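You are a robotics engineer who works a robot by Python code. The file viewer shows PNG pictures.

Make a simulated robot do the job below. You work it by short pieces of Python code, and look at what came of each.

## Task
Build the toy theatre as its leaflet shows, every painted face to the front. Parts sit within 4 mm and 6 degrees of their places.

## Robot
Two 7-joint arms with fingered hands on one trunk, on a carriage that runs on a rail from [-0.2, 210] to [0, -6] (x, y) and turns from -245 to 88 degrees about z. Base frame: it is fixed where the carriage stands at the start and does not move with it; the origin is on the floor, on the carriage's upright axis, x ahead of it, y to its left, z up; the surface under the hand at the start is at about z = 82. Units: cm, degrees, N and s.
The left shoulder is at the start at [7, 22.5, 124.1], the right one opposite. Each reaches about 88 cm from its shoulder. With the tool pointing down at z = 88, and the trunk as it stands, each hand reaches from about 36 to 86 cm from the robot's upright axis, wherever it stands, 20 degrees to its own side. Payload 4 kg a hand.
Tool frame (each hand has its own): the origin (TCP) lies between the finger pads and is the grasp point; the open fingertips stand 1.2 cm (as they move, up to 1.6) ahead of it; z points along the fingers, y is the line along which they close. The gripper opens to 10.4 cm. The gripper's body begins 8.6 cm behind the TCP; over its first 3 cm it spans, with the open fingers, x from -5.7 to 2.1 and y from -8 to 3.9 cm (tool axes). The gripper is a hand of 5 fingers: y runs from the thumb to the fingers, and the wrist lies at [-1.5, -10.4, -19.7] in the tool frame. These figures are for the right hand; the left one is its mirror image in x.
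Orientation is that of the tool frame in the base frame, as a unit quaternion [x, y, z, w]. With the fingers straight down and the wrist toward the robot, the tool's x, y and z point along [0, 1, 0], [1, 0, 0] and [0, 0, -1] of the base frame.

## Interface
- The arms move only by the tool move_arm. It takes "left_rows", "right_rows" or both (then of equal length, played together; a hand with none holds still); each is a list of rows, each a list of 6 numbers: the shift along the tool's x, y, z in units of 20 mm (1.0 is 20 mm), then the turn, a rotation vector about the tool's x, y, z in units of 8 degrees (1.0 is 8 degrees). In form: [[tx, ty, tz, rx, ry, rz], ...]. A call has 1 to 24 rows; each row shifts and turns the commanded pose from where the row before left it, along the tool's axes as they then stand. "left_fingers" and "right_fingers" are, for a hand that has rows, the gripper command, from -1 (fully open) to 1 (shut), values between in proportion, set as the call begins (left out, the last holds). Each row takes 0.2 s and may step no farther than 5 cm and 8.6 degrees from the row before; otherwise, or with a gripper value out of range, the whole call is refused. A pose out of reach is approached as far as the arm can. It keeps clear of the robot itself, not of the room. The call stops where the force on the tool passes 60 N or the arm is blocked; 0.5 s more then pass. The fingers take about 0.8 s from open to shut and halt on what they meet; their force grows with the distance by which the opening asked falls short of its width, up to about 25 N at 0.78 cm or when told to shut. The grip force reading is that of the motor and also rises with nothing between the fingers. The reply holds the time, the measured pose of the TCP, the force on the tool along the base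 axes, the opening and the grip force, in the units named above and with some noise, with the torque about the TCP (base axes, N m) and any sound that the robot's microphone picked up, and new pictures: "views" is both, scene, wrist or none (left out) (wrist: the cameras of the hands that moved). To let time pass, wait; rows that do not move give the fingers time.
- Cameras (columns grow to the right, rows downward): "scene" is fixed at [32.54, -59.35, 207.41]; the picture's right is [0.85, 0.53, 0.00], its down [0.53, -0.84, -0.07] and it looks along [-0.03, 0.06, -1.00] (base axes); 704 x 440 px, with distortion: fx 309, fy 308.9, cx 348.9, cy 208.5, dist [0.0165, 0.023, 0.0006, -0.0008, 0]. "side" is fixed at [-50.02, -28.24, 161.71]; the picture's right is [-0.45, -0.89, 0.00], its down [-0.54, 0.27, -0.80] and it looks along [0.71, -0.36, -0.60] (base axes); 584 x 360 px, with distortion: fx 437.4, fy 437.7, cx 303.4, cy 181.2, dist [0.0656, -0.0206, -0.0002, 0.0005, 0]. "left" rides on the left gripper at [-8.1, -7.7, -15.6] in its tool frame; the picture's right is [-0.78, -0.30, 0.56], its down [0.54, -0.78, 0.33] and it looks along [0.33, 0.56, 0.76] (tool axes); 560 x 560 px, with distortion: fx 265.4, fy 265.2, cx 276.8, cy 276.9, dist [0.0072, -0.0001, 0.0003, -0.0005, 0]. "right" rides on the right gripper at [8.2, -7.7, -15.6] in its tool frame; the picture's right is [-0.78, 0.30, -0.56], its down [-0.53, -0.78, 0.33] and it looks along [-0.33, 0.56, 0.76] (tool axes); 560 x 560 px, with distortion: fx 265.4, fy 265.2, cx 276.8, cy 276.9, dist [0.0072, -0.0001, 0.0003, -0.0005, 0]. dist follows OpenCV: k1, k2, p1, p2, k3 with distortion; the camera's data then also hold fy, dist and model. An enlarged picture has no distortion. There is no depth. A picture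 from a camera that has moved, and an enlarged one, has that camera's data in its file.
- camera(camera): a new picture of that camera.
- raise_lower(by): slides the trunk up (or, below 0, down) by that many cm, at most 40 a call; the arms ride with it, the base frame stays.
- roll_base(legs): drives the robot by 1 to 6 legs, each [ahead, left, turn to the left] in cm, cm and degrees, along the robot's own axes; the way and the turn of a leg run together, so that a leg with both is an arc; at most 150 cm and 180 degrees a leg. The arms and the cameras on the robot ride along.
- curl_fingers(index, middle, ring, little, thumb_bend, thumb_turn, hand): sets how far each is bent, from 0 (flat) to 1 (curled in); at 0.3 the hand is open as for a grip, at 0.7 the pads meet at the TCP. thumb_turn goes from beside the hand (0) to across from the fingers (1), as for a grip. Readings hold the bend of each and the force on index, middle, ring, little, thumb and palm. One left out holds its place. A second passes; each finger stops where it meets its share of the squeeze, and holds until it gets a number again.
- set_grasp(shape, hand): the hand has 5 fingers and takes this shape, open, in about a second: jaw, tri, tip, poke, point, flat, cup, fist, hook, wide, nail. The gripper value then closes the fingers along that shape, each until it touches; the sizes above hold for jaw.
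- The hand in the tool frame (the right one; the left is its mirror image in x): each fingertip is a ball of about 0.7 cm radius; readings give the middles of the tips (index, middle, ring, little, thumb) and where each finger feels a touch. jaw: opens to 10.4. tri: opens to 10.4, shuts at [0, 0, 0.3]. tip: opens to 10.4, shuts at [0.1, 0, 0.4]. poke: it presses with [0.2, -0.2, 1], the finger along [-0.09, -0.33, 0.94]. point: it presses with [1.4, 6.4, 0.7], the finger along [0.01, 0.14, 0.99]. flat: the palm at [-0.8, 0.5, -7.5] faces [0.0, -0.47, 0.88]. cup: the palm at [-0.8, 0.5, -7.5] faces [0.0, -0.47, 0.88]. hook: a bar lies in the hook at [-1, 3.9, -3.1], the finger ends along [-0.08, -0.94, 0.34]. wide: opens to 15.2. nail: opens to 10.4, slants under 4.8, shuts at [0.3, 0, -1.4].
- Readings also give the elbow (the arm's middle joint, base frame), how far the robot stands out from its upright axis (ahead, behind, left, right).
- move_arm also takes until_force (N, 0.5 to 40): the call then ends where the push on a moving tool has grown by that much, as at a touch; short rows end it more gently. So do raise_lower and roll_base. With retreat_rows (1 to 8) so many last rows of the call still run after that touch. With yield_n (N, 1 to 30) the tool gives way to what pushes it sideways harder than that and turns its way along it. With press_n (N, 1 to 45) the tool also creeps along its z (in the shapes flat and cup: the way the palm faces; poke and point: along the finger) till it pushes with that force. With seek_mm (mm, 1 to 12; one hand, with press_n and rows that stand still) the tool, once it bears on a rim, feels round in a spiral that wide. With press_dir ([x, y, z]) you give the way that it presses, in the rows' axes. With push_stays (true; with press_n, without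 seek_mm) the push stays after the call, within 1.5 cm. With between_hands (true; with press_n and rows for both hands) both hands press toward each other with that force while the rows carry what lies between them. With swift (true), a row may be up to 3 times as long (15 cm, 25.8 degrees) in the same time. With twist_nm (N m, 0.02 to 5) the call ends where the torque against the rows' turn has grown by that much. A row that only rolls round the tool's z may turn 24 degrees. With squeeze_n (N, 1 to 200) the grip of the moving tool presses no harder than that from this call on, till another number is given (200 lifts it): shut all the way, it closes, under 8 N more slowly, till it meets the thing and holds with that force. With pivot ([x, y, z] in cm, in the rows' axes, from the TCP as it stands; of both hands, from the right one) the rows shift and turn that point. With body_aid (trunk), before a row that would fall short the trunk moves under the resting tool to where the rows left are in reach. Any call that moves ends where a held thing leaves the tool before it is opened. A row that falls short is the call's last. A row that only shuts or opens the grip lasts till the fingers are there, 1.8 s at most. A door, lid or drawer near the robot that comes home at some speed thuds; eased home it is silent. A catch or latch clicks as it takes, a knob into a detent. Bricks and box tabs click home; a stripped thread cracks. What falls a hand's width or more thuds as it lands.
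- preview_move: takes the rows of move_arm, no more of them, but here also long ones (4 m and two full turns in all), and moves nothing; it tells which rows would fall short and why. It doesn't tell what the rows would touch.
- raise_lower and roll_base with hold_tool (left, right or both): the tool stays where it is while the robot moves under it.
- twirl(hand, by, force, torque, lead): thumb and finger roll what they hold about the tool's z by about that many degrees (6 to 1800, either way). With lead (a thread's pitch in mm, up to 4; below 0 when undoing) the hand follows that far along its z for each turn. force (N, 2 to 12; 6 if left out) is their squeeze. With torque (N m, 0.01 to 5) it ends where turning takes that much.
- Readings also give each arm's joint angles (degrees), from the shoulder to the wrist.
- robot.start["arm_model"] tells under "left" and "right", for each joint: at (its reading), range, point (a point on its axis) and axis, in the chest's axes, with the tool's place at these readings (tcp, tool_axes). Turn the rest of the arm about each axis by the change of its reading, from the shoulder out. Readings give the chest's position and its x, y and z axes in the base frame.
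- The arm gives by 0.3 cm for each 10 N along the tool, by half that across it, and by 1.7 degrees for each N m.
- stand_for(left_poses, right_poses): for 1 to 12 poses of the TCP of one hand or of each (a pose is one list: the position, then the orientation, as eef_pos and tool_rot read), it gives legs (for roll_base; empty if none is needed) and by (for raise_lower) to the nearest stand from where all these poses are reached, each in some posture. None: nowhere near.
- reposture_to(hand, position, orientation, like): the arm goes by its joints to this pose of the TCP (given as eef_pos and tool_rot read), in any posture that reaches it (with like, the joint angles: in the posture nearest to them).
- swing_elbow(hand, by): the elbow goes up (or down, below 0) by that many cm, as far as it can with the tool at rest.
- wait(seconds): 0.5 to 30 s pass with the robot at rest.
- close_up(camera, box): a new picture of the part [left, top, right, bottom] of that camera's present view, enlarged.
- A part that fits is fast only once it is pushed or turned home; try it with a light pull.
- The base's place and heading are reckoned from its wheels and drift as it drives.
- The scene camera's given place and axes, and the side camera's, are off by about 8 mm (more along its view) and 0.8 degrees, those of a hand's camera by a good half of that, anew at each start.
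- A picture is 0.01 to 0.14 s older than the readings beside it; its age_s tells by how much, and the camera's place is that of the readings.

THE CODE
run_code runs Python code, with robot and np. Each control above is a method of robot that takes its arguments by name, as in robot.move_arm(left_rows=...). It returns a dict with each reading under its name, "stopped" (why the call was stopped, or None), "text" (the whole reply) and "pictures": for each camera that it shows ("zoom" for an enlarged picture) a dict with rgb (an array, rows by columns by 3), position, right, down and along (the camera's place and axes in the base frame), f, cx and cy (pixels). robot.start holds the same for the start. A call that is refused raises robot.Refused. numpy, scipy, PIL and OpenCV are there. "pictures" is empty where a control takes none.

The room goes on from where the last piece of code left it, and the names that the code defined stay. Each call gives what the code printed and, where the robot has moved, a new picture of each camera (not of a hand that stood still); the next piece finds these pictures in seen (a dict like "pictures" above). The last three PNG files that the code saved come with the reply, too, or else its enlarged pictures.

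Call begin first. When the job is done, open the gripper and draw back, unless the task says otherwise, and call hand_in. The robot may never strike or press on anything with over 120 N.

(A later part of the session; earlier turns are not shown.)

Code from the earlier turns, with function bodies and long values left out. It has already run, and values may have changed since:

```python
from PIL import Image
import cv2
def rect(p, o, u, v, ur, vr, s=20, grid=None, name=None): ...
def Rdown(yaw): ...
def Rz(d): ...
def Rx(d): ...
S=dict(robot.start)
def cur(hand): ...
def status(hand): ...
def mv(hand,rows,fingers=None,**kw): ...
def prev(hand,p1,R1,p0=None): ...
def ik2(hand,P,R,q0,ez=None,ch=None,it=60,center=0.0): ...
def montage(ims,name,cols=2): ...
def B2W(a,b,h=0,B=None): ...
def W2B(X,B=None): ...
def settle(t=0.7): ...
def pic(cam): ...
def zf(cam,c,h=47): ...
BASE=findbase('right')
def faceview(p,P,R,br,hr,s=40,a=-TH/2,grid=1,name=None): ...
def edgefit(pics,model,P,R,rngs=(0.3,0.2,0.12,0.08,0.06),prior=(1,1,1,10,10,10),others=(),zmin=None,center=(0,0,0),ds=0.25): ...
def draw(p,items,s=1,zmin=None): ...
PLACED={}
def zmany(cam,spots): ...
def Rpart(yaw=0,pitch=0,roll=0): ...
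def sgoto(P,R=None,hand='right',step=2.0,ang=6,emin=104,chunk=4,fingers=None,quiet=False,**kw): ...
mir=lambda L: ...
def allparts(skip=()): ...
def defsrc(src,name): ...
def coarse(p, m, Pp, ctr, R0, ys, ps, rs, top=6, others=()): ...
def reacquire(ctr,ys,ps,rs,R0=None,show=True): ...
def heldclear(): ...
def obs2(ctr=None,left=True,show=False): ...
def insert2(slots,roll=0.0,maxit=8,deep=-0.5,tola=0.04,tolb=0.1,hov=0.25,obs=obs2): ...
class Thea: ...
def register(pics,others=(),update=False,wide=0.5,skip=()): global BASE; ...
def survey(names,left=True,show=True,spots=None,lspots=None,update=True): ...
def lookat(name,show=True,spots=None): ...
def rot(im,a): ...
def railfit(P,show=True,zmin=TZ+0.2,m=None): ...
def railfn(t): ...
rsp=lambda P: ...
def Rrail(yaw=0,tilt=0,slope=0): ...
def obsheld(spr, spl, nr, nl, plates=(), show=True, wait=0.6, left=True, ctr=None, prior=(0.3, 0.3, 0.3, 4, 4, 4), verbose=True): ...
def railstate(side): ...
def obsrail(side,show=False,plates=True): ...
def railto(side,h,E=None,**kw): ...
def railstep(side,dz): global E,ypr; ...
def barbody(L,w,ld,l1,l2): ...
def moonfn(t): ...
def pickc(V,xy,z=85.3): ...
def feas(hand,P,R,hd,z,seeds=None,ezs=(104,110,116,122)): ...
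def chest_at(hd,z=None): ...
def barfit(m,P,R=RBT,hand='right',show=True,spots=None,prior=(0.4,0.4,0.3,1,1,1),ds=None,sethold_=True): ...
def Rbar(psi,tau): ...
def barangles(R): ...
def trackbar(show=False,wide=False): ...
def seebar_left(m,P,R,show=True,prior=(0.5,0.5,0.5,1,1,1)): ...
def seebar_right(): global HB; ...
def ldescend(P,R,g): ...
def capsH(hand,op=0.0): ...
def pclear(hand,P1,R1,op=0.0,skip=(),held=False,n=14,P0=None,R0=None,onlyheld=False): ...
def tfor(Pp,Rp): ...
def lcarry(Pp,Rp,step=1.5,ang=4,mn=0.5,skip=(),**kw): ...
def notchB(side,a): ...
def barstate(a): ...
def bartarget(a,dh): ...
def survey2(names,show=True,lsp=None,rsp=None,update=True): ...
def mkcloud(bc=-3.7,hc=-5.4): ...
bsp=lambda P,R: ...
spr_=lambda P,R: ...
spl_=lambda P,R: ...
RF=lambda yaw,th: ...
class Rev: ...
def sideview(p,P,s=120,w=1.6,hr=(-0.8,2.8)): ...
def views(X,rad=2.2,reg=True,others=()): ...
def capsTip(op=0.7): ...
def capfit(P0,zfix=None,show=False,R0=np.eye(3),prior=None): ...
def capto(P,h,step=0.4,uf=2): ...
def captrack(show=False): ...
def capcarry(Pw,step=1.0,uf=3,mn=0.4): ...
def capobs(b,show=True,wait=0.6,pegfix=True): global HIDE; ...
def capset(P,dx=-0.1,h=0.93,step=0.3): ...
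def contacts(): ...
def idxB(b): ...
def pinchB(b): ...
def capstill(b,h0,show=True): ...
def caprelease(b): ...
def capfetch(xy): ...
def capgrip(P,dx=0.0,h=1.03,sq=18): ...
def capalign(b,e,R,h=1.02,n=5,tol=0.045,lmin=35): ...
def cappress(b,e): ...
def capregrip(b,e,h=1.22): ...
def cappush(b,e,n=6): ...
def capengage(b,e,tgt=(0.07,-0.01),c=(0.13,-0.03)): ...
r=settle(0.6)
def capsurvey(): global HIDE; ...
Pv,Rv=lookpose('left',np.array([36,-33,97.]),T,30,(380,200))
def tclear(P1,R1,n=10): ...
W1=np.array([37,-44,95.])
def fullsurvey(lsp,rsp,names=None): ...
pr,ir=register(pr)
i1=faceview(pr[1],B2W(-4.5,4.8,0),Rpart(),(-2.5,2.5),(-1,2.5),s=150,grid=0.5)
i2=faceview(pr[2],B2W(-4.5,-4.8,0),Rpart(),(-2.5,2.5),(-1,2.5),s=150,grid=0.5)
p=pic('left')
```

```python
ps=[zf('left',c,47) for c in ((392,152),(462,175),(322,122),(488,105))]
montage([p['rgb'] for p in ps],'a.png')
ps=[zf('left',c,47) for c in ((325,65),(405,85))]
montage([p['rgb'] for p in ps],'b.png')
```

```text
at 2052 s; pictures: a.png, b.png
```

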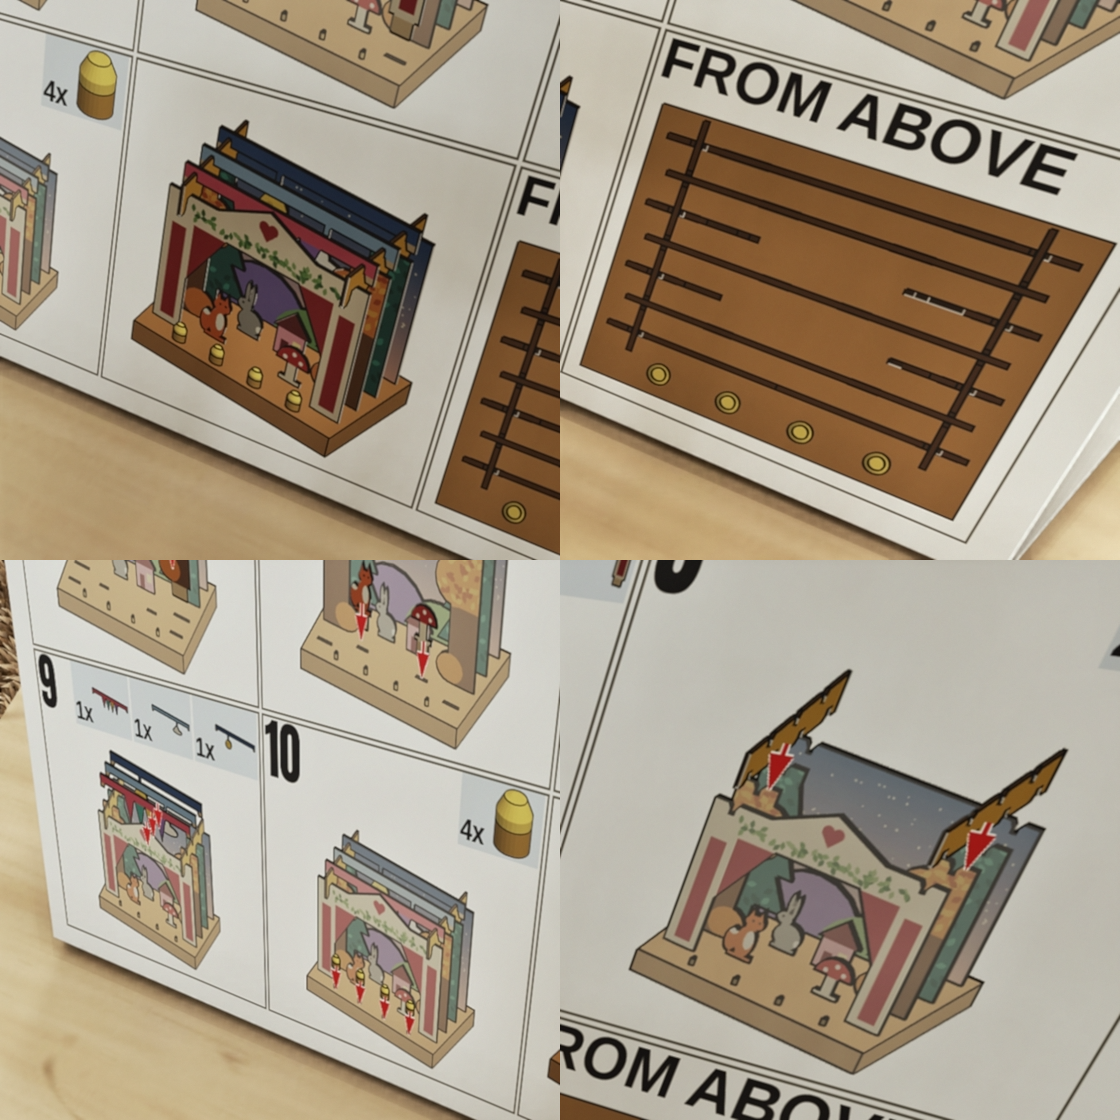

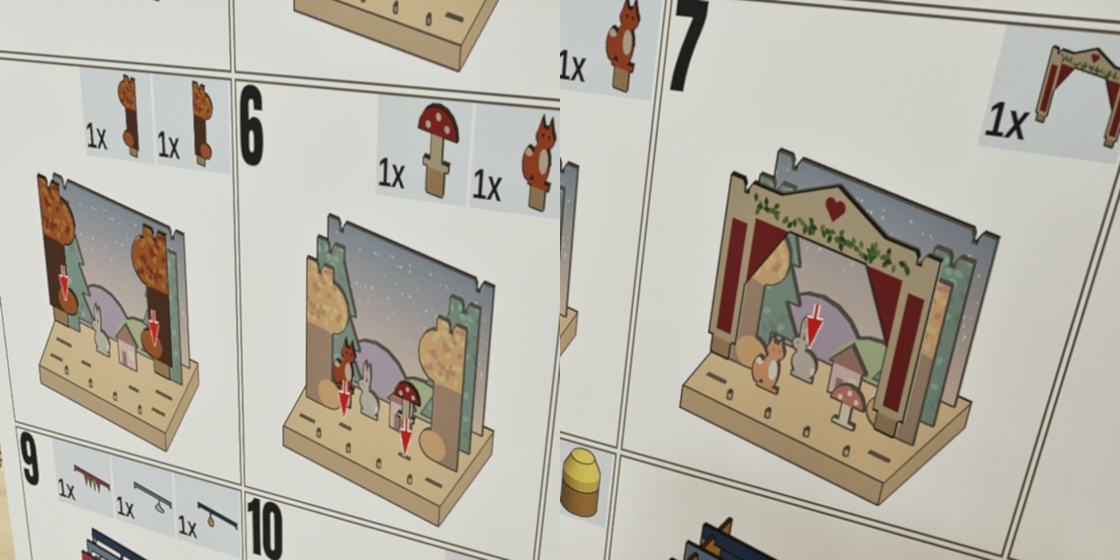

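```python
for Pk,Rk in (([38,-60,108.5],Rdown(-22)@Rx(8)),([32,-58,105],RF(-60,15)),([33,-60,96],RF(-89,30))):
    Pk=np.array(Pk,float); print(tclear(Pk,Rk),prev('left',Pk,Rk)[:25]); sgoto(Pk,Rk,hand='left',chunk=8,until_force=4,quiet=True)
mv('left',[[0]*6]*5,fingers=-0.15); print(np.array(S['left_fingertips']))
def pushpose(B,back=0.0,h=-0.8,b=4.2):
    Rt=RF(-90+B[3],30); t=np.array(S['left_fingertips']); c=(t[0]+t[4])/2
    return B2W(-10.855-0.7-back,b,h,B)-Rt@c,Rt
Pk,Rk=pushpose(BASE,back=0.5,h=3.5); print(Pk,tclear(Pk,Rk)); sgoto(Pk,Rk,hand='left',step=1.2,chunk=8,until_force=3); settle(0.6)
pl=zmany('left',[(B2W(-8,2,2),15),(B2W(-12,4,-1),7)]); pl,il=register(pl,update=True); pr=zmany('right',[(B2W(-6,0,7),14),(B2W(-12,4,-1),8)]); pr,ir=register(pr); print(BASE,il['inl'],il['ntot'],ir['inl'],ir['ntot'])
im=rect(pl[0],B2W(0,0,-0.2),Rz(BASE[3])@[0,-1,0],Rz(BASE[3])@[-1,0,0],(-13,6),(7,18),s=45,grid=1)
montage([im],'a.png',cols=1)
BASE0=np.array([69.55,-72.06,84.5,-5.5])
q=np.array(S['left_joint angles'],float)
for u in (0,0.5,1):
    B=BASE+(BASE0-BASE)*u; B[2]=BASE[2]; Pt,Rt=pushpose(B); q,e,el=ik2('left',Pt,Rt,q,ez=118); print(np.round(Pt,1),np.round(q),round(e,2),np.round(el))
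```

```text
(5.11, 'pros', 0) every row is in reach
lef
(8.34, 'pros', 0) every row is in reach
lef
(10.38, 'railL', 10) every row is in reach
lef
[[ 0.04  3.61  0.41]
 [ 0.82 -0.29 -4.84]
 [ 2.53 -0.74 -5.66]
 [ 3.58 -0.76 -6.17]
 [ 0.   -3.81  0.28]]
[ 40.48 -60.96  88.22] (2.73, 'floor', 0)
left p=[ 40.58 -61.09  88.38] F=[-0.6  0.4 -0.1] M=[ 0.01 -0.01  0.01] gap=5.73 ff=0.1 q=[  72.   27. -100.   82.   25.  -62.   48.] elbow [47.64, -25.26, 117.53] err 0.23 0.1
[ 52.62 -64.84  84.41   1.08] 457 668 1394 1898
[ 40.8 -61.   83.9] [  73.   24. -111.   76.   25.  -56.   57.] 0.0 [ 46. -27. 118.]
[ 49.5 -63.9  83.9] [  73.   26. -109.   62.   31.  -40.   43.] 0.0 [ 47. -26. 118.]
[ 58.3 -66.9  83.9] [  74.   19. -119.   35.   65.  -19.   13.] 0.0 [ 44. -29. 118.]
at 2073 s; pictures: scene, left, side, a.png
```

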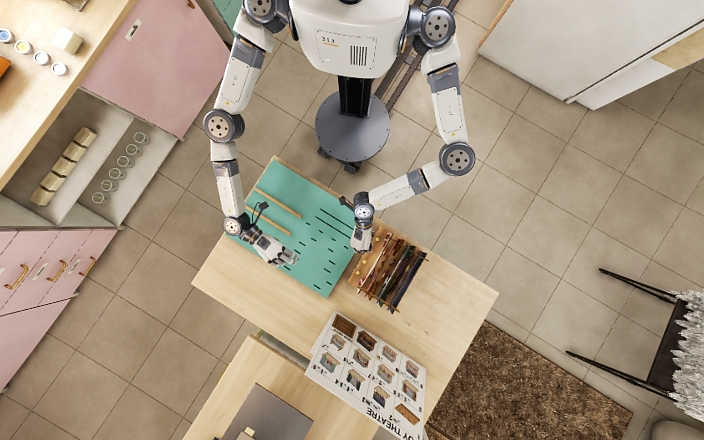

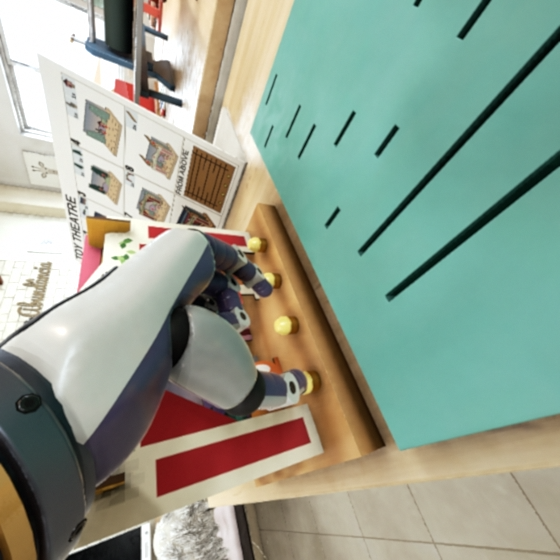

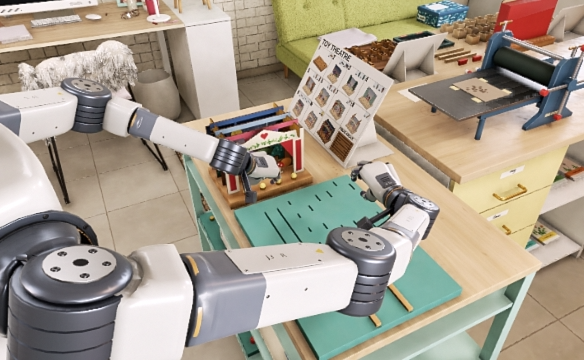

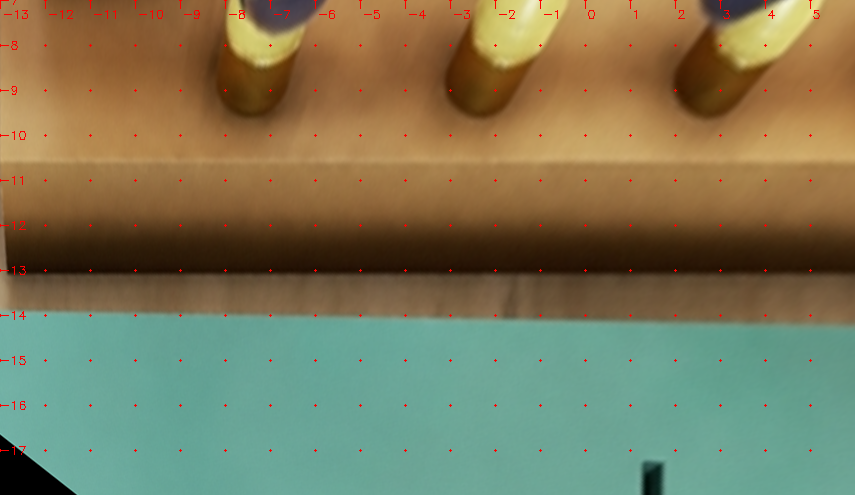

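```python
import inspect
print(BASE, BASE0)
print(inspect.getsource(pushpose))
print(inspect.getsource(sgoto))
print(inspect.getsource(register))
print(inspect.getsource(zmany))
status()
r=robot.camera(camera='scene')
from PIL import Image
Image.fromarray(r['pictures']['scene']['rgb']).save('s0.png')
r=robot.camera(camera='right')
Image.fromarray(r['pictures']['right']['rgb']).save('s1.png')
r=robot.camera(camera='left')
Image.fromarray(r['pictures']['left']['rgb']).save('s2.png')
```

```text
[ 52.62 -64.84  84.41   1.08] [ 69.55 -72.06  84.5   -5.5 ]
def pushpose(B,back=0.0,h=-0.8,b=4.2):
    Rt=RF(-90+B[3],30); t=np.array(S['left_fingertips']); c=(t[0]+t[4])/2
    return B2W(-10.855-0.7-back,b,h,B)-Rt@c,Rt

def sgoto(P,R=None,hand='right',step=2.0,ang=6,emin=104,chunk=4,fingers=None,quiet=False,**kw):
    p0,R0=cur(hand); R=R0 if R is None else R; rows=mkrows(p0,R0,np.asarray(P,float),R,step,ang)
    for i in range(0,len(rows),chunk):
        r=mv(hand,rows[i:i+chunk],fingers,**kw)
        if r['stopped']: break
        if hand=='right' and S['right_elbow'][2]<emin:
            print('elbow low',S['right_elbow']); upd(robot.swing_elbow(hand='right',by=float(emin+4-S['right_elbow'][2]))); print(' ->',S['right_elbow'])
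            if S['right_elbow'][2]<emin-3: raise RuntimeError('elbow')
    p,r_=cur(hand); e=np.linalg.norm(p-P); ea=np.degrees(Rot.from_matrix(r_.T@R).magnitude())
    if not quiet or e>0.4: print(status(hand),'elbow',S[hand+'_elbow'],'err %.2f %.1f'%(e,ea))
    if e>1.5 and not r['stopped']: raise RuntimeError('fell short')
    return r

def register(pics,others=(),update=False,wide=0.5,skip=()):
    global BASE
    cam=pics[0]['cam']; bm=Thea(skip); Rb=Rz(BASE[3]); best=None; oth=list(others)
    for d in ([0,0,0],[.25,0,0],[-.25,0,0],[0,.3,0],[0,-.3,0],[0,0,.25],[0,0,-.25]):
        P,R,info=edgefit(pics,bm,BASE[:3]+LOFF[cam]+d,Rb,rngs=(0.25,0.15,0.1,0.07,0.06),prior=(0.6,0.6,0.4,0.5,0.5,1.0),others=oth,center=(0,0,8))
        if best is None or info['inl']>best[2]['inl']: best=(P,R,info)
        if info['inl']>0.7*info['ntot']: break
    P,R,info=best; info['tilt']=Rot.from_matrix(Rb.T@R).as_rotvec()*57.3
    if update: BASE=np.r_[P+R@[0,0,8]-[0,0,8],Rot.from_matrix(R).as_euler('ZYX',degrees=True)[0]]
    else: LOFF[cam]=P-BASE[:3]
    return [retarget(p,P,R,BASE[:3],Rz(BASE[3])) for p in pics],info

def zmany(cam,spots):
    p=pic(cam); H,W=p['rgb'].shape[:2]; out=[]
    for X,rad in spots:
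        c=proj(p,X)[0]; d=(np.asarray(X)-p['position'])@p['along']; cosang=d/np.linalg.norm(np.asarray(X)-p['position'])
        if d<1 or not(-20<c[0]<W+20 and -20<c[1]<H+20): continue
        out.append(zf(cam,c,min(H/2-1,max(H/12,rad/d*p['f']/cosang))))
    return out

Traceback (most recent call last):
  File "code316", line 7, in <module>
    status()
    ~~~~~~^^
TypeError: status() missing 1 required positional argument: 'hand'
at 2073 s; pictures: none, as the robot has not moved
```

```python
print(status('left')); print(status('right'))
from PIL import Image
for i,c in enumerate(['scene','right','left']):
    r=robot.camera(camera=c)
    Image.fromarray(r['pictures'][c]['rgb']).save('s%d.png'%i)
print(pushpose(BASE,back=0.4)[0], S['left_fingertips'])
```

```text
left p=[ 40.58 -61.08  88.37] F=[-0.2  0.4 -0.4] M=[-0.02 -0.03 -0.01] gap=5.73 ff=0.1 q=[  71.   27. -100.   82.   25.  -62.   48.]
right p=[ 19.57 -79.34  96.  ] F=[ 0.1  0.2 -0.6] M=[ 0.   -0.02  0.02] gap=2.68 ff=0.1 q=[ 68.  23. -93.  34.   7.  49.  61.]
[ 40.4  -60.97  83.9 ] [[0.04, 3.61, 0.41], [0.82, -0.29, -4.84], [2.53, -0.74, -5.66], [3.58, -0.76, -6.17], [0.0, -3.81, 0.28]]
at 2073 s; pictures: s0.png, s1.png, s2.png
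```

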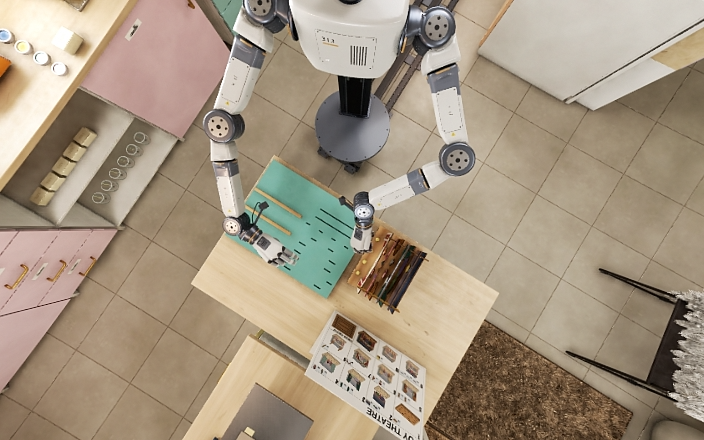

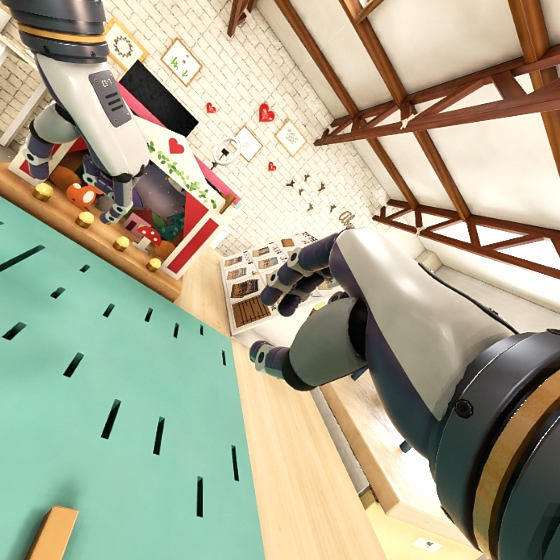

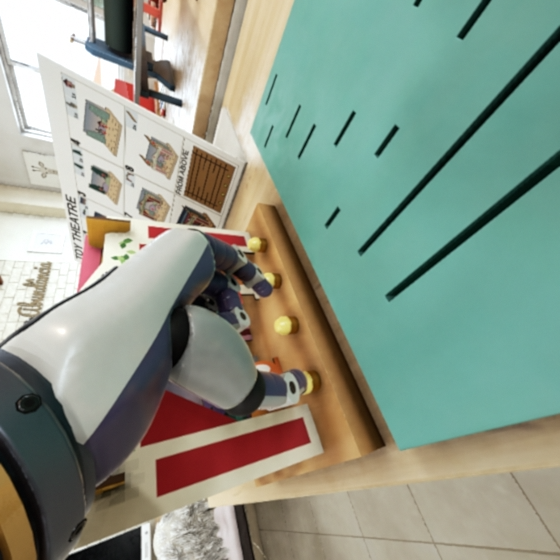

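```python
for back in (0.4,0.0,-0.2):
    print(back, tclear(*pushpose(BASE,back=back)))
Pt,Rt=pushpose(BASE,back=0)
for t in S['left_fingertips']:
    print(np.round(W2B(Pt+Rt@np.array(t)),2))
```

```text
0.4 (-1.57, 'floor', 0)
0.0 (-1.57, 'floor', 0)
-0.2 (-1.57, 'floor', 0)
[-11.51   0.49  -0.85]
[-13.45   4.39   4.09]
[-12.38   4.84   5.66]
[-11.73   4.86   6.62]
[-11.6    7.91  -0.75]
at 2073 s; pictures: none, as the robot has not moved
```

```python
r=sgoto(*pushpose(BASE,back=0.45),hand='left',step=0.4,until_force=2.5)
print(r['stopped']); print(status('left'))
print(r['text'][-700:])
zs=zmany('right',[(B2W(-10,2,1),9)])
Image.fromarray(zs[0]['rgb']).save('a.png')
```

```text
left p=[ 40.28 -60.96  83.87] F=[-0.3 -0.5  0. ] M=[0. 0. 0.] gap=5.73 ff=0.1 q=[  67.   25. -101.   76.   21.  -58.   51.] elbow [46.23, -25.56, 115.46] err 0.07 0.3
None
left p=[ 40.28 -60.96  83.87] F=[-0.3 -0.5  0. ] M=[0. 0. 0.] gap=5.73 ff=0.1 q=[  67.   25. -101.   76.   21.  -58.   51.]

right_finger_gap: 2.68
right_finger_force: 0.0
right_shape: tri
right_bend: [0.6, 0.6, 0.95, 0.96, 0.6, 1.0]
right_finger forces: [0.0, 0.0, 0.1, 0.0, 0.1, 0.1]
right_fingertips: [[0.89, 2.01, 0.41], [-0.91, 2.02, 0.45], [-2.53, -0.67, -5.63], [-3.62, -0.75, -6.19], [-0.04, -2.12, 0.28]]
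right_joint angles: [67.8, 22.5, -92.7, 33.3, 6.7, 49.3, 60.7]
right_elbow: [-16.89, -53.08, 115.98]
left joints allow a turn about the tool's z of: [90.0, -90.0]
trunk travel left (down, up): [-77.4, 16.6]
robot x, y, heading: [-0.1, -6.03, -66.9]
stands out: [79.2, 224.2, 104.0, 39.5]
chest position: [-0.07, -6.02, 127.97]
chest axes: [[0.3889, -0.9213, 0.0], [0.9213, 0.3889, -0.0001], [0.0001, 0.0, 1.0]]
at 2076 s; pictures: scene, left, side, a.png
```

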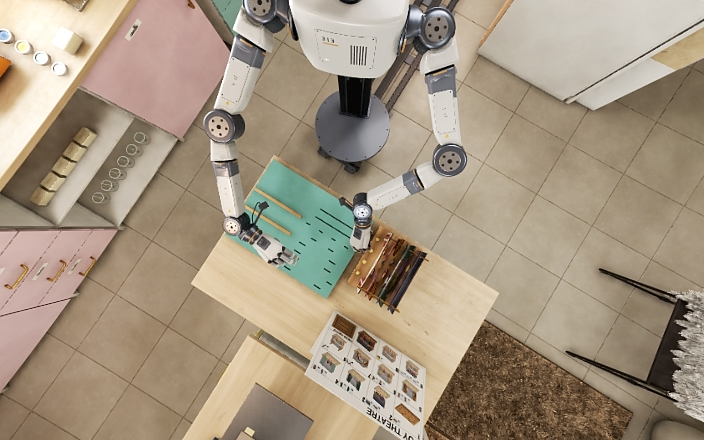

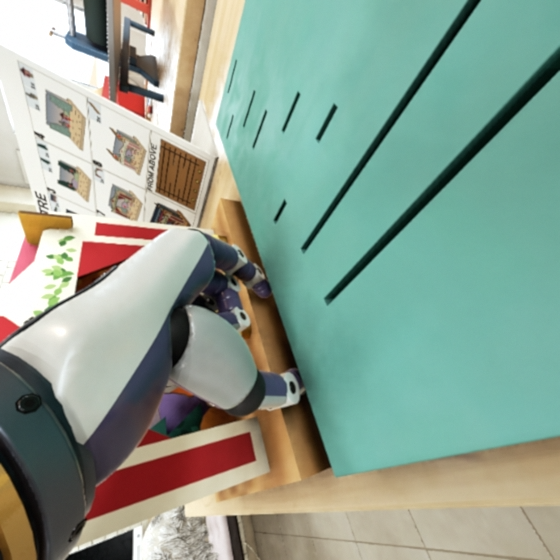

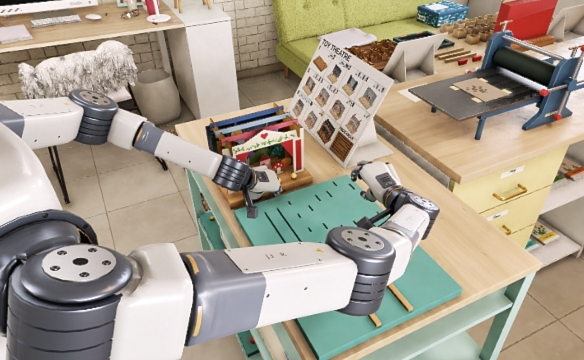

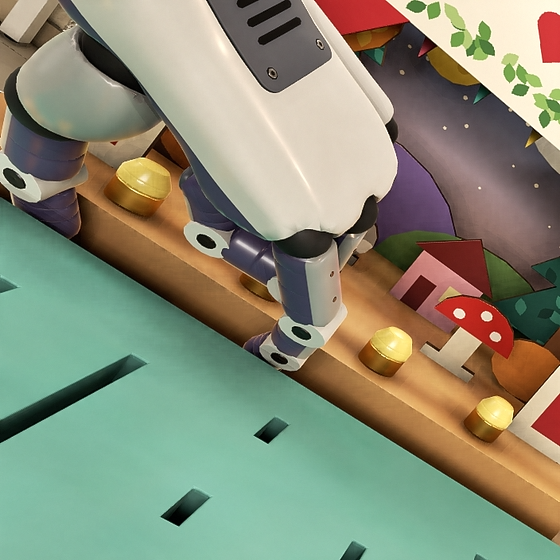

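```python
BS=BASE.copy()
def Bu(u):
    B=BS+(BASE0-BS)*u; B[2]=BS[2]; return B
r=sgoto(*pushpose(BS,back=0.0),hand='left',step=0.2,until_force=5)
print(r['stopped'],status('left'))
r=sgoto(*pushpose(Bu(0.2),back=0.0),hand='left',step=0.3,chunk=24,until_force=7)
print(r['stopped'],status('left'), S['left_finger forces'])
BASE=Bu(0.2); pred=BASE.copy()
ps,info=register(zmany('right',[(B2W(-6,0,7),14)]),update=True)
print(pred,BASE,info['inl'],info['ntot'],info['tilt'])
zs=zmany('right',[(B2W(-8,1,4),12)])
Image.fromarray(zs[0]['rgb']).save('a.png')
```

```text
left p=[ 40.79 -60.82  83.89] F=[0.1 0.  0.4] M=[-0.01  0.01 -0.03] gap=5.73 ff=0.0 q=[  67.   25. -101.   76.   21.  -58.   51.] elbow [46.3, -25.37, 115.55] err 0.14 0.5
None left p=[ 40.79 -60.82  83.89] F=[0.1 0.  0.4] M=[-0.01  0.01 -0.03] gap=5.73 ff=0.0 q=[  67.   25. -101.   76.   21.  -58.   51.]
left p=[ 43.94 -62.14  83.95] F=[-3.8  1.6 -0.4] M=[ 0.    0.05 -0.09] gap=5.42 ff=0.7 q=[  68.   26. -101.   71.   24.  -52.   45.] elbow [46.68, -25.09, 115.76] err 0.34 0.5
None left p=[ 43.94 -62.14  83.95] F=[-3.8  1.6 -0.4] M=[ 0.    0.05 -0.09] gap=5.42 ff=0.7 q=[  68.   26. -101.   71.   24.  -52.   45.] [3.2, 0.0, 0.0, 0.0, 0.7, 0.0]
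[ 56.   -66.28  84.41  -0.24] [ 55.55 -66.45  84.47  -0.58] 337 1031 [-0.15  0.03 -0.34]
at 2080 s; pictures: scene, left, side, a.png
```

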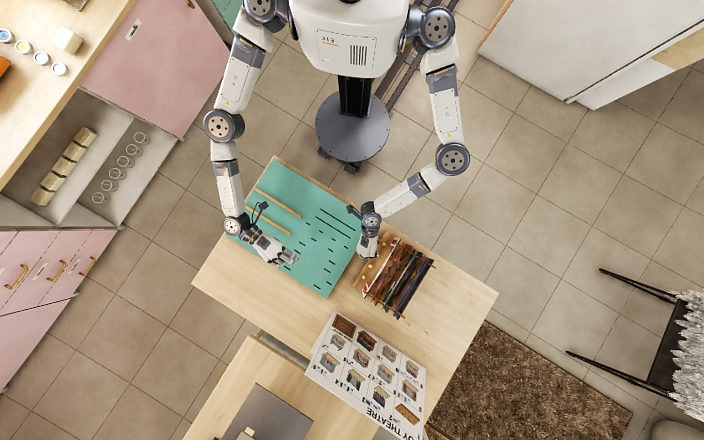

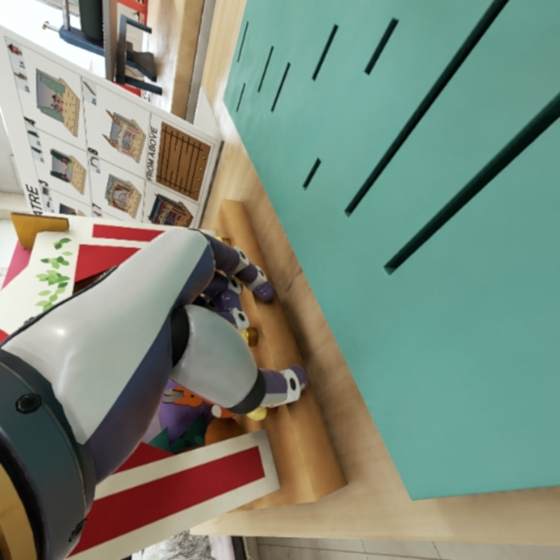

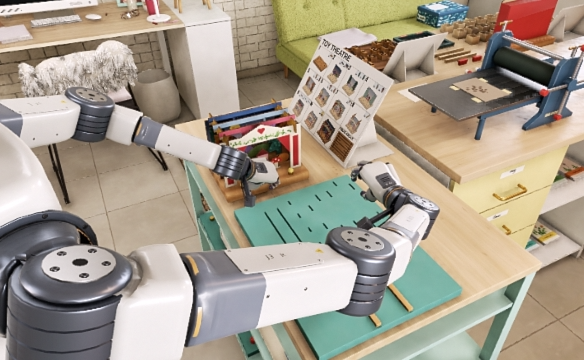

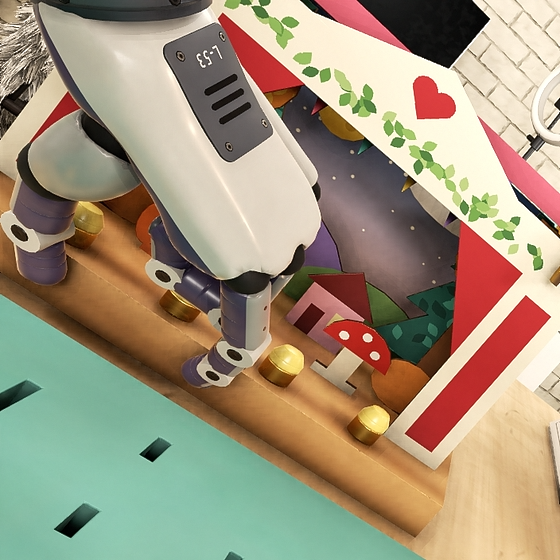

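```python
for u in (0.38,0.55):
    r=sgoto(*pushpose(Bu(u),back=0.0),hand='left',step=0.3,chunk=24,until_force=7)
    print(r['stopped'], S['left_finger forces'])
    if r['stopped']: break
    BASE=Bu(u)+[-0.45,-0.17,0,-0.3]; pred=BASE.copy()
    ps,info=register(zmany('right',[(B2W(-6,0,7),14)]),update=True)
    print(pred,BASE,info['inl'],info['ntot'],info['tilt'])
    if np.linalg.norm((pred-BASE)[:2])>0.8: break
zs=zmany('right',[(B2W(-8,1,4),13)])
Image.fromarray(zs[0]['rgb']).save('a.png')
```

```text
left p=[ 47.56 -63.2   83.87] F=[-4.5  1.   2.2] M=[ 0.02  0.01 -0.04] gap=5.67 ff=0.7 q=[  69.   27. -102.   66.   27.  -45.   42.] elbow [47.25, -25.05, 116.31] err 0.08 0.4
None [2.8, 0.0, 0.0, 0.1, 1.5, 0.0]
[ 58.6  -67.75  84.41  -1.72] [ 58.6  -68.25  84.49  -0.91] 194 1009 [0.17 0.18 0.81]
left p=[ 50.43 -64.11  84.03] F=[-4.2  1.5  0.8] M=[0.03 0.01 0.05] gap=5.69 ff=0.1 q=[  70.   27. -102.   60.   31.  -40.   36.] elbow [47.19, -25.12, 116.66] err 0.12 0.2
None [2.4, 0.0, 0.0, 0.0, 2.2, 0.1]
[ 61.48 -68.98  84.41  -2.84] [ 61.79 -69.13  84.22  -2.33] 203 975 [-0.3   0.77  0.51]
at 2086 s; pictures: scene, left, side, a.png
```

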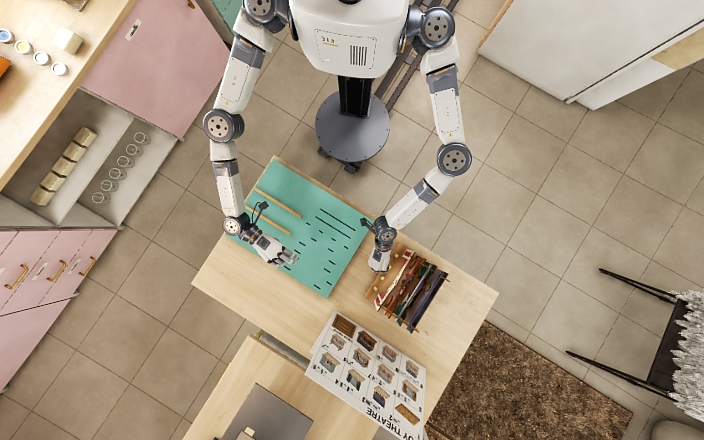

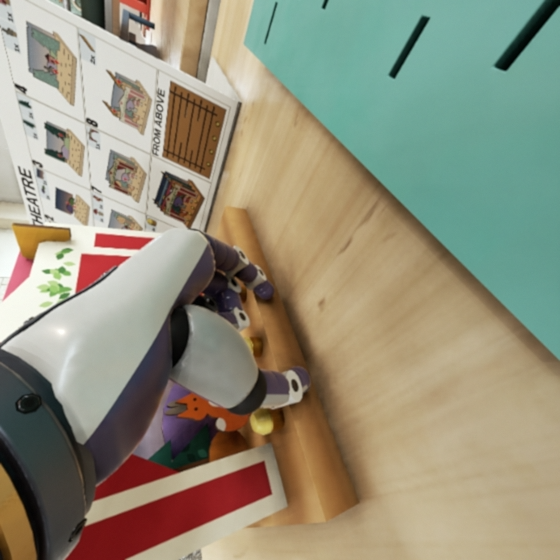

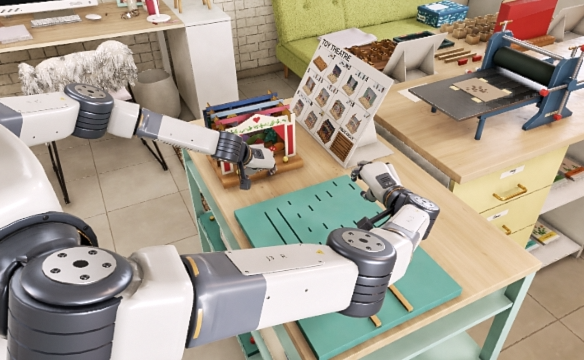

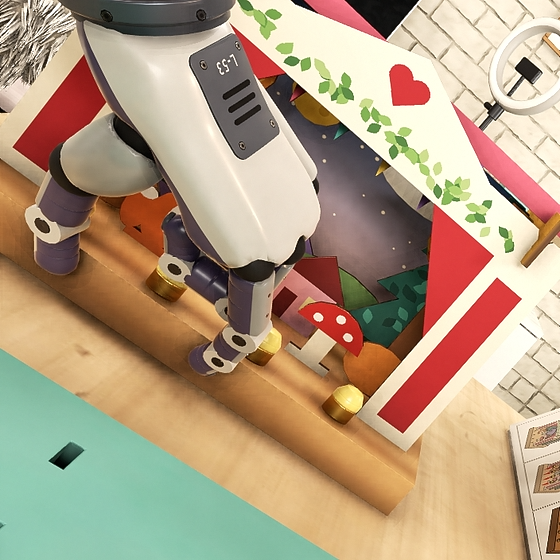

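```python
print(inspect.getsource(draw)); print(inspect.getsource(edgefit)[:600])
zs=zmany('right',[(B2W(-6,0,7),17)])
res=[]
B0=BASE.copy()
for db in (0,0.7,1.4,2.1):
    BASE=B0+[0,db,0,0]
    ps,info=register(zs,update=True); res.append((info['inl'],BASE.copy())); print(db,BASE,info['inl'],info['ntot'],info['tilt'])
BASE=max(res,key=lambda t:t[0])[1]; print(BASE)
```

```text
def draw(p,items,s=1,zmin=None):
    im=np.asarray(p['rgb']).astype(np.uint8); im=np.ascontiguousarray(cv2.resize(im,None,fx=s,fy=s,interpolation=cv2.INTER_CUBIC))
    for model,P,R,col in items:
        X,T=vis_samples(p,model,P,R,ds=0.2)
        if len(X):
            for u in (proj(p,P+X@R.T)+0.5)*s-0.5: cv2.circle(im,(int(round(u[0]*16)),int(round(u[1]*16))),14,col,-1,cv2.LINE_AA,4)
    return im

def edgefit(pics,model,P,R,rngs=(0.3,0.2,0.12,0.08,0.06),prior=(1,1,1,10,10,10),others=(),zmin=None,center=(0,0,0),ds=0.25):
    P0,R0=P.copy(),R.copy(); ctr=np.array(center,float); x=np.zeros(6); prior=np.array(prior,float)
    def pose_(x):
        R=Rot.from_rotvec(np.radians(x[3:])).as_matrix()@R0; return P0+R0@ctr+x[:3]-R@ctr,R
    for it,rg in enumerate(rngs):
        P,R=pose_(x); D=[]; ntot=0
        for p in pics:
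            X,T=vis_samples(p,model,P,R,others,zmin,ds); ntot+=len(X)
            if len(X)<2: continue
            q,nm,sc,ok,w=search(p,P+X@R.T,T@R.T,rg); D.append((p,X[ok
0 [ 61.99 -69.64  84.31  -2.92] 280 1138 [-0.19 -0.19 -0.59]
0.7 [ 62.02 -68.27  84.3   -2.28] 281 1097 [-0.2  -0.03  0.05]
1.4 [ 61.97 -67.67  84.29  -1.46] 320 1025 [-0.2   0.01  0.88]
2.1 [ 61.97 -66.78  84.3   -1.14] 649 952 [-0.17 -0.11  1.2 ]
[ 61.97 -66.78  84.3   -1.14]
at 2086 s; pictures: 6189_zoom.png
```

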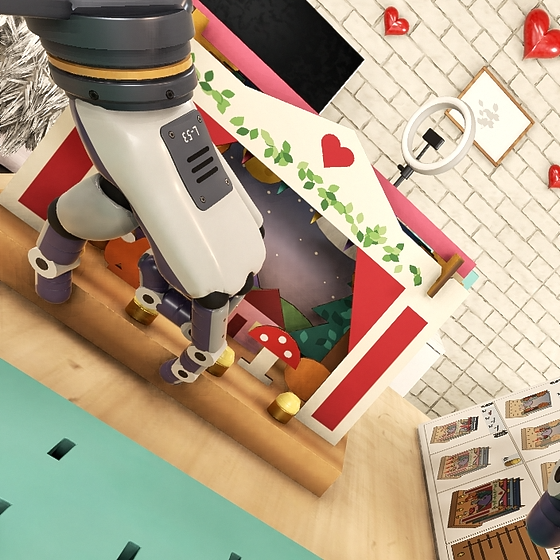

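```python
def regw(dbs=(0,0.6,1.2,1.8,-0.6),dyaws=(0,2,-2)):
    global BASE
    zs=zmany('right',[(B2W(-6,0,7),17)]); B0=BASE.copy(); res=[]
    for dy in dyaws:
        for db in dbs:
            BASE=B0+[0,db,0,dy]
            ps,info=register(zs,update=True); res.append((info['inl']/info['ntot'],BASE.copy(),info['tilt']))
            if res[-1][0]>0.6: break
        if res[-1][0]>0.6: break
    b=max(res,key=lambda t:t[0]); BASE=b[1]; print('pred',B0,'meas',BASE,'inl %.2f'%b[0],b[2]); return zs
B1=BASE.copy(); B1[2]=84.41
p,R=cur('left')
sgoto(p+Rz(B1[3])@[-0.7,0,0],R,hand='left',step=0.4,until_force=5)
sgoto(*pushpose(B1,back=0.6),hand='left',step=0.5,until_force=3)
sgoto(*pushpose(B1,back=0.0),hand='left',step=0.2,until_force=6)
B2=B1+[2.4,-0.9,0,-11]
r=sgoto(*pushpose(B2,back=0.0),hand='left',step=0.3,ang=1.0,chunk=24,until_force=7)
print(r['stopped'], S['left_finger forces'])
BASE=B2.copy()
zs=regw()
Image.fromarray(zs[0]['rgb']).save('a.png')
```

```text
left p=[ 50.19 -64.13  84.13] F=[ 0.5  0.8 -0.3] M=[-0.01  0.01 -0.04] gap=5.72 ff=0.0 q=[  70.   26. -102.   60.   30.  -41.   37.] elbow [47.17, -25.25, 116.35] err 0.47 0.3
left p=[ 49.7  -62.53  83.74] F=[0.  0.1 0.4] M=[0.01 0.02 0.01] gap=5.93 ff=0.0 q=[  70.   29. -102.   65.   27.  -43.   41.] elbow [48.28, -24.51, 116.72] err 0.16 0.1
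left p=[ 50.21 -62.26  83.89] F=[-0.3  0.  -0.4] M=[-0.02  0.01 -0.02] gap=5.93 ff=0.0 q=[  70.   30. -102.   66.   28.  -42.   41.] elbow [48.49, -24.17, 116.84] err 0.18 0.3
left p=[ 53.63 -61.16  84.02] F=[-4.7  0.7 -0.1] M=[ 0.03 -0.05  0.16] gap=5.97 ff=0.1 q=[  71.   35. -106.   65.   34.  -29.   28.] elbow [50.69, -22.01, 117.74] err 0.23 0.5
None [0.1, 0.0, 0.0, 0.0, 3.7, 0.0]
pred [ 64.37 -67.68  84.41 -12.14] meas [ 64.7  -67.3   84.3   -8.83] inl 0.64 [-0.17 -0.06  3.31]
at 2093 s; pictures: scene, left, side, a.png
```

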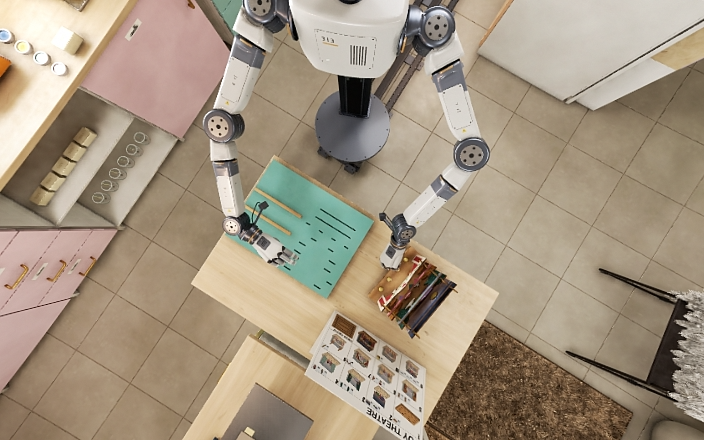

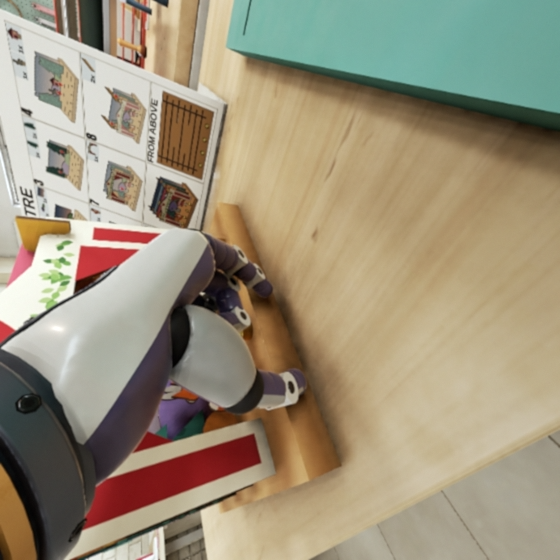

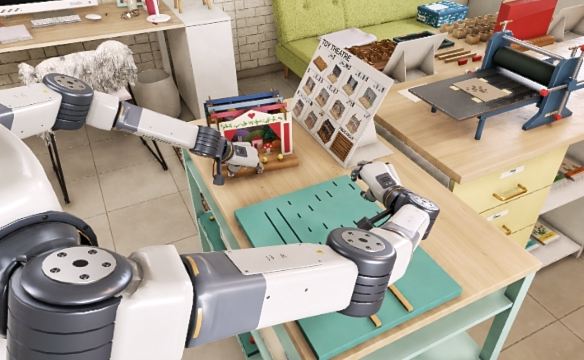

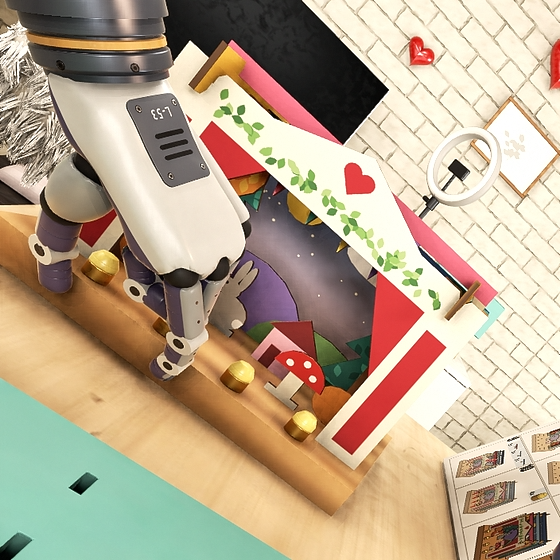

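```python
B3=np.array([69.3,-69.7,84.41,-9.5])
r=sgoto(*pushpose(B3,back=0.0),hand='left',step=0.3,ang=1.0,chunk=24,until_force=7)
print(r['stopped'], S['left_finger forces'])
BASE=B3+[0,0.6,0,0.5]
p,R=cur('left')
sgoto(p+Rz(BASE[3])@[-2.5,0,0.3],R,hand='left',step=0.6,until_force=6)
zs=regw()
Image.fromarray(zs[0]['rgb']).save('a.png')
```

```text
left p=[ 58.18 -63.71  83.85] F=[-4.2  0.4  0.7] M=[ 0.04  0.02 -0.06] gap=6.66 ff=0.0 q=[  73.   29. -111.   49.   50.  -21.   18.] elbow [48.51, -24.72, 118.2] err 0.23 0.2
None [3.3, 0.0, 0.0, 0.0, 1.3, 0.0]
left p=[ 56.06 -63.31  84.07] F=[-0.1  0.2  0.3] M=[0.01 0.   0.04] gap=5.96 ff=0.1 q=[  72.   31. -108.   56.   41.  -26.   25.] elbow [48.82, -23.81, 118.29] err 0.36 0.3
pred [ 69.3  -69.1   84.41  -9.  ] meas [ 69.19 -69.02  84.59 -10.02] inl 0.71 [-0.18  0.03 -1.02]
at 2099 s; pictures: scene, left, side, a.png
```

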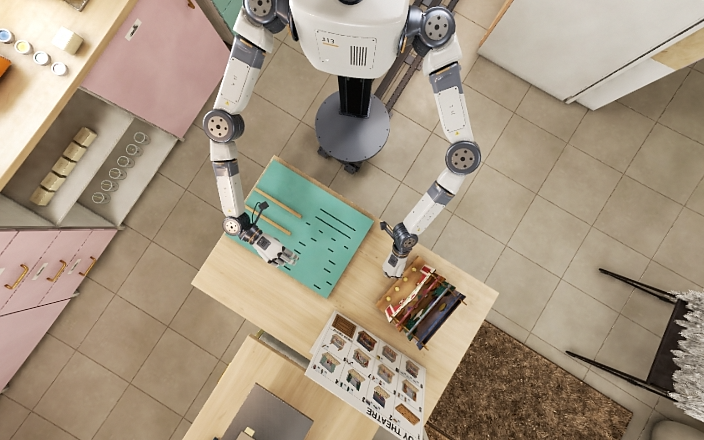

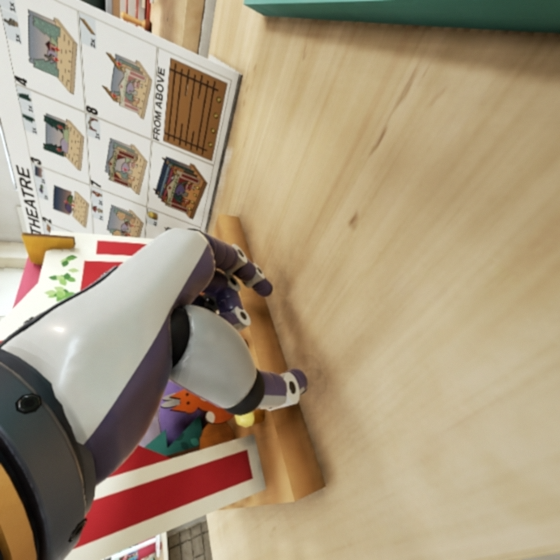

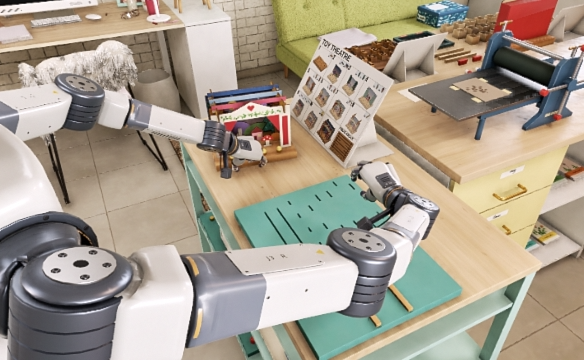

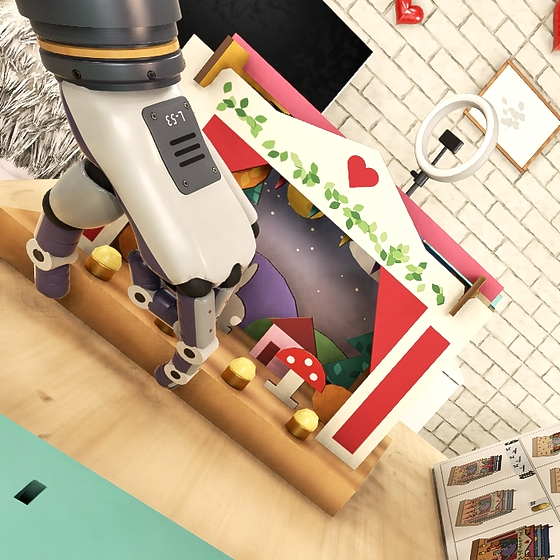

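```python
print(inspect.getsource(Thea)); 
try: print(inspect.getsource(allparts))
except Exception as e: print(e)
s0=robot.start['pictures']['scene']['rgb']; s1=robot.camera(camera='scene')['pictures']['scene']['rgb']
box=(slice(220,380),slice(340,510))
im=np.hstack([cv2.resize(np.asarray(s)[box].astype(np.uint8),None,fx=4,fy=4,interpolation=cv2.INTER_CUBIC) for s in (s0,s1)])
Image.fromarray(im).save('a.png')
for n,(m,P,R) in PLACED.items():
    X=P+np.c_[np.zeros(len(m.poly)),m.poly]@R.T
    print(n,np.round(X.min(0),1),np.round(X.max(0),1))
```

```text
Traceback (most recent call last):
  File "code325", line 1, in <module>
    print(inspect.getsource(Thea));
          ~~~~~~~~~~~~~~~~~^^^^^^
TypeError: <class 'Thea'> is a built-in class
at 2099 s; pictures: none, as the robot has not moved
```

```python
s0=robot.start['pictures']['scene']['rgb']; s1=robot.camera(camera='scene')['pictures']['scene']['rgb']
box=(slice(220,380),slice(340,510))
im=np.hstack([cv2.resize(np.asarray(s)[box].astype(np.uint8),None,fx=4,fy=4,interpolation=cv2.INTER_CUBIC) for s in (s0,s1)])
Image.fromarray(im).save('a.png')
for n,(m,P,R) in PLACED.items():
    X=P+np.c_[np.zeros(len(m.poly)),m.poly]@R.T
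    print(n,np.round(X.min(0),1),np.round(X.max(0),1))
T=Thea(()); print([k for k in dir(T) if not k.startswith('__')])
```

```text
back [  6.7 -12.1  -1.7] [ 6.8 12.1 15. ]
hill [ 4.5 -9.5 -1.7] [4.5 9.5 5.6]
pineR [  2.2 -12.1  -1.7] [ 2.3 -4.5 15. ]
pineL [ 2.2  4.5 -1.7] [ 2.3 12.1 15. ]
rab [ 0.   1.1 -1.7] [0.  4.4 5.8]
house [ 0.  -4.6 -1.7] [ 0.  -0.2  5.2]
treeR [ -2.3 -12.1  -1.7] [-2.2 -5.4 15. ]
treeL [-2.3  5.3 -1.7] [-2.3 12.1 15. ]
mush [-4.5 -6.8 -1.7] [-4.5 -2.8  4. ]
fox [-4.5  3.4 -1.6] [-4.5  6.9  5.6]
pros [ -6.8 -12.1  -1.7] [-6.7 12.1 17.6]
railR [ -8.3 -10.1  13. ] [  8.3 -10.   16.4]
railL [-8.3  9.9 13. ] [ 8.3 10.  16.4]
moon [  4.5 -11.4   9.9] [ 4.6 11.4 16.8]
cloud [  0.  -11.4  10.5] [ 0.  11.4 16.8]
bunt [ -4.5 -11.5  10.9] [-4.5 11.3 16.8]
['cache', 'items', 'samples', 'skip']
at 2099 s; pictures: a.png
```

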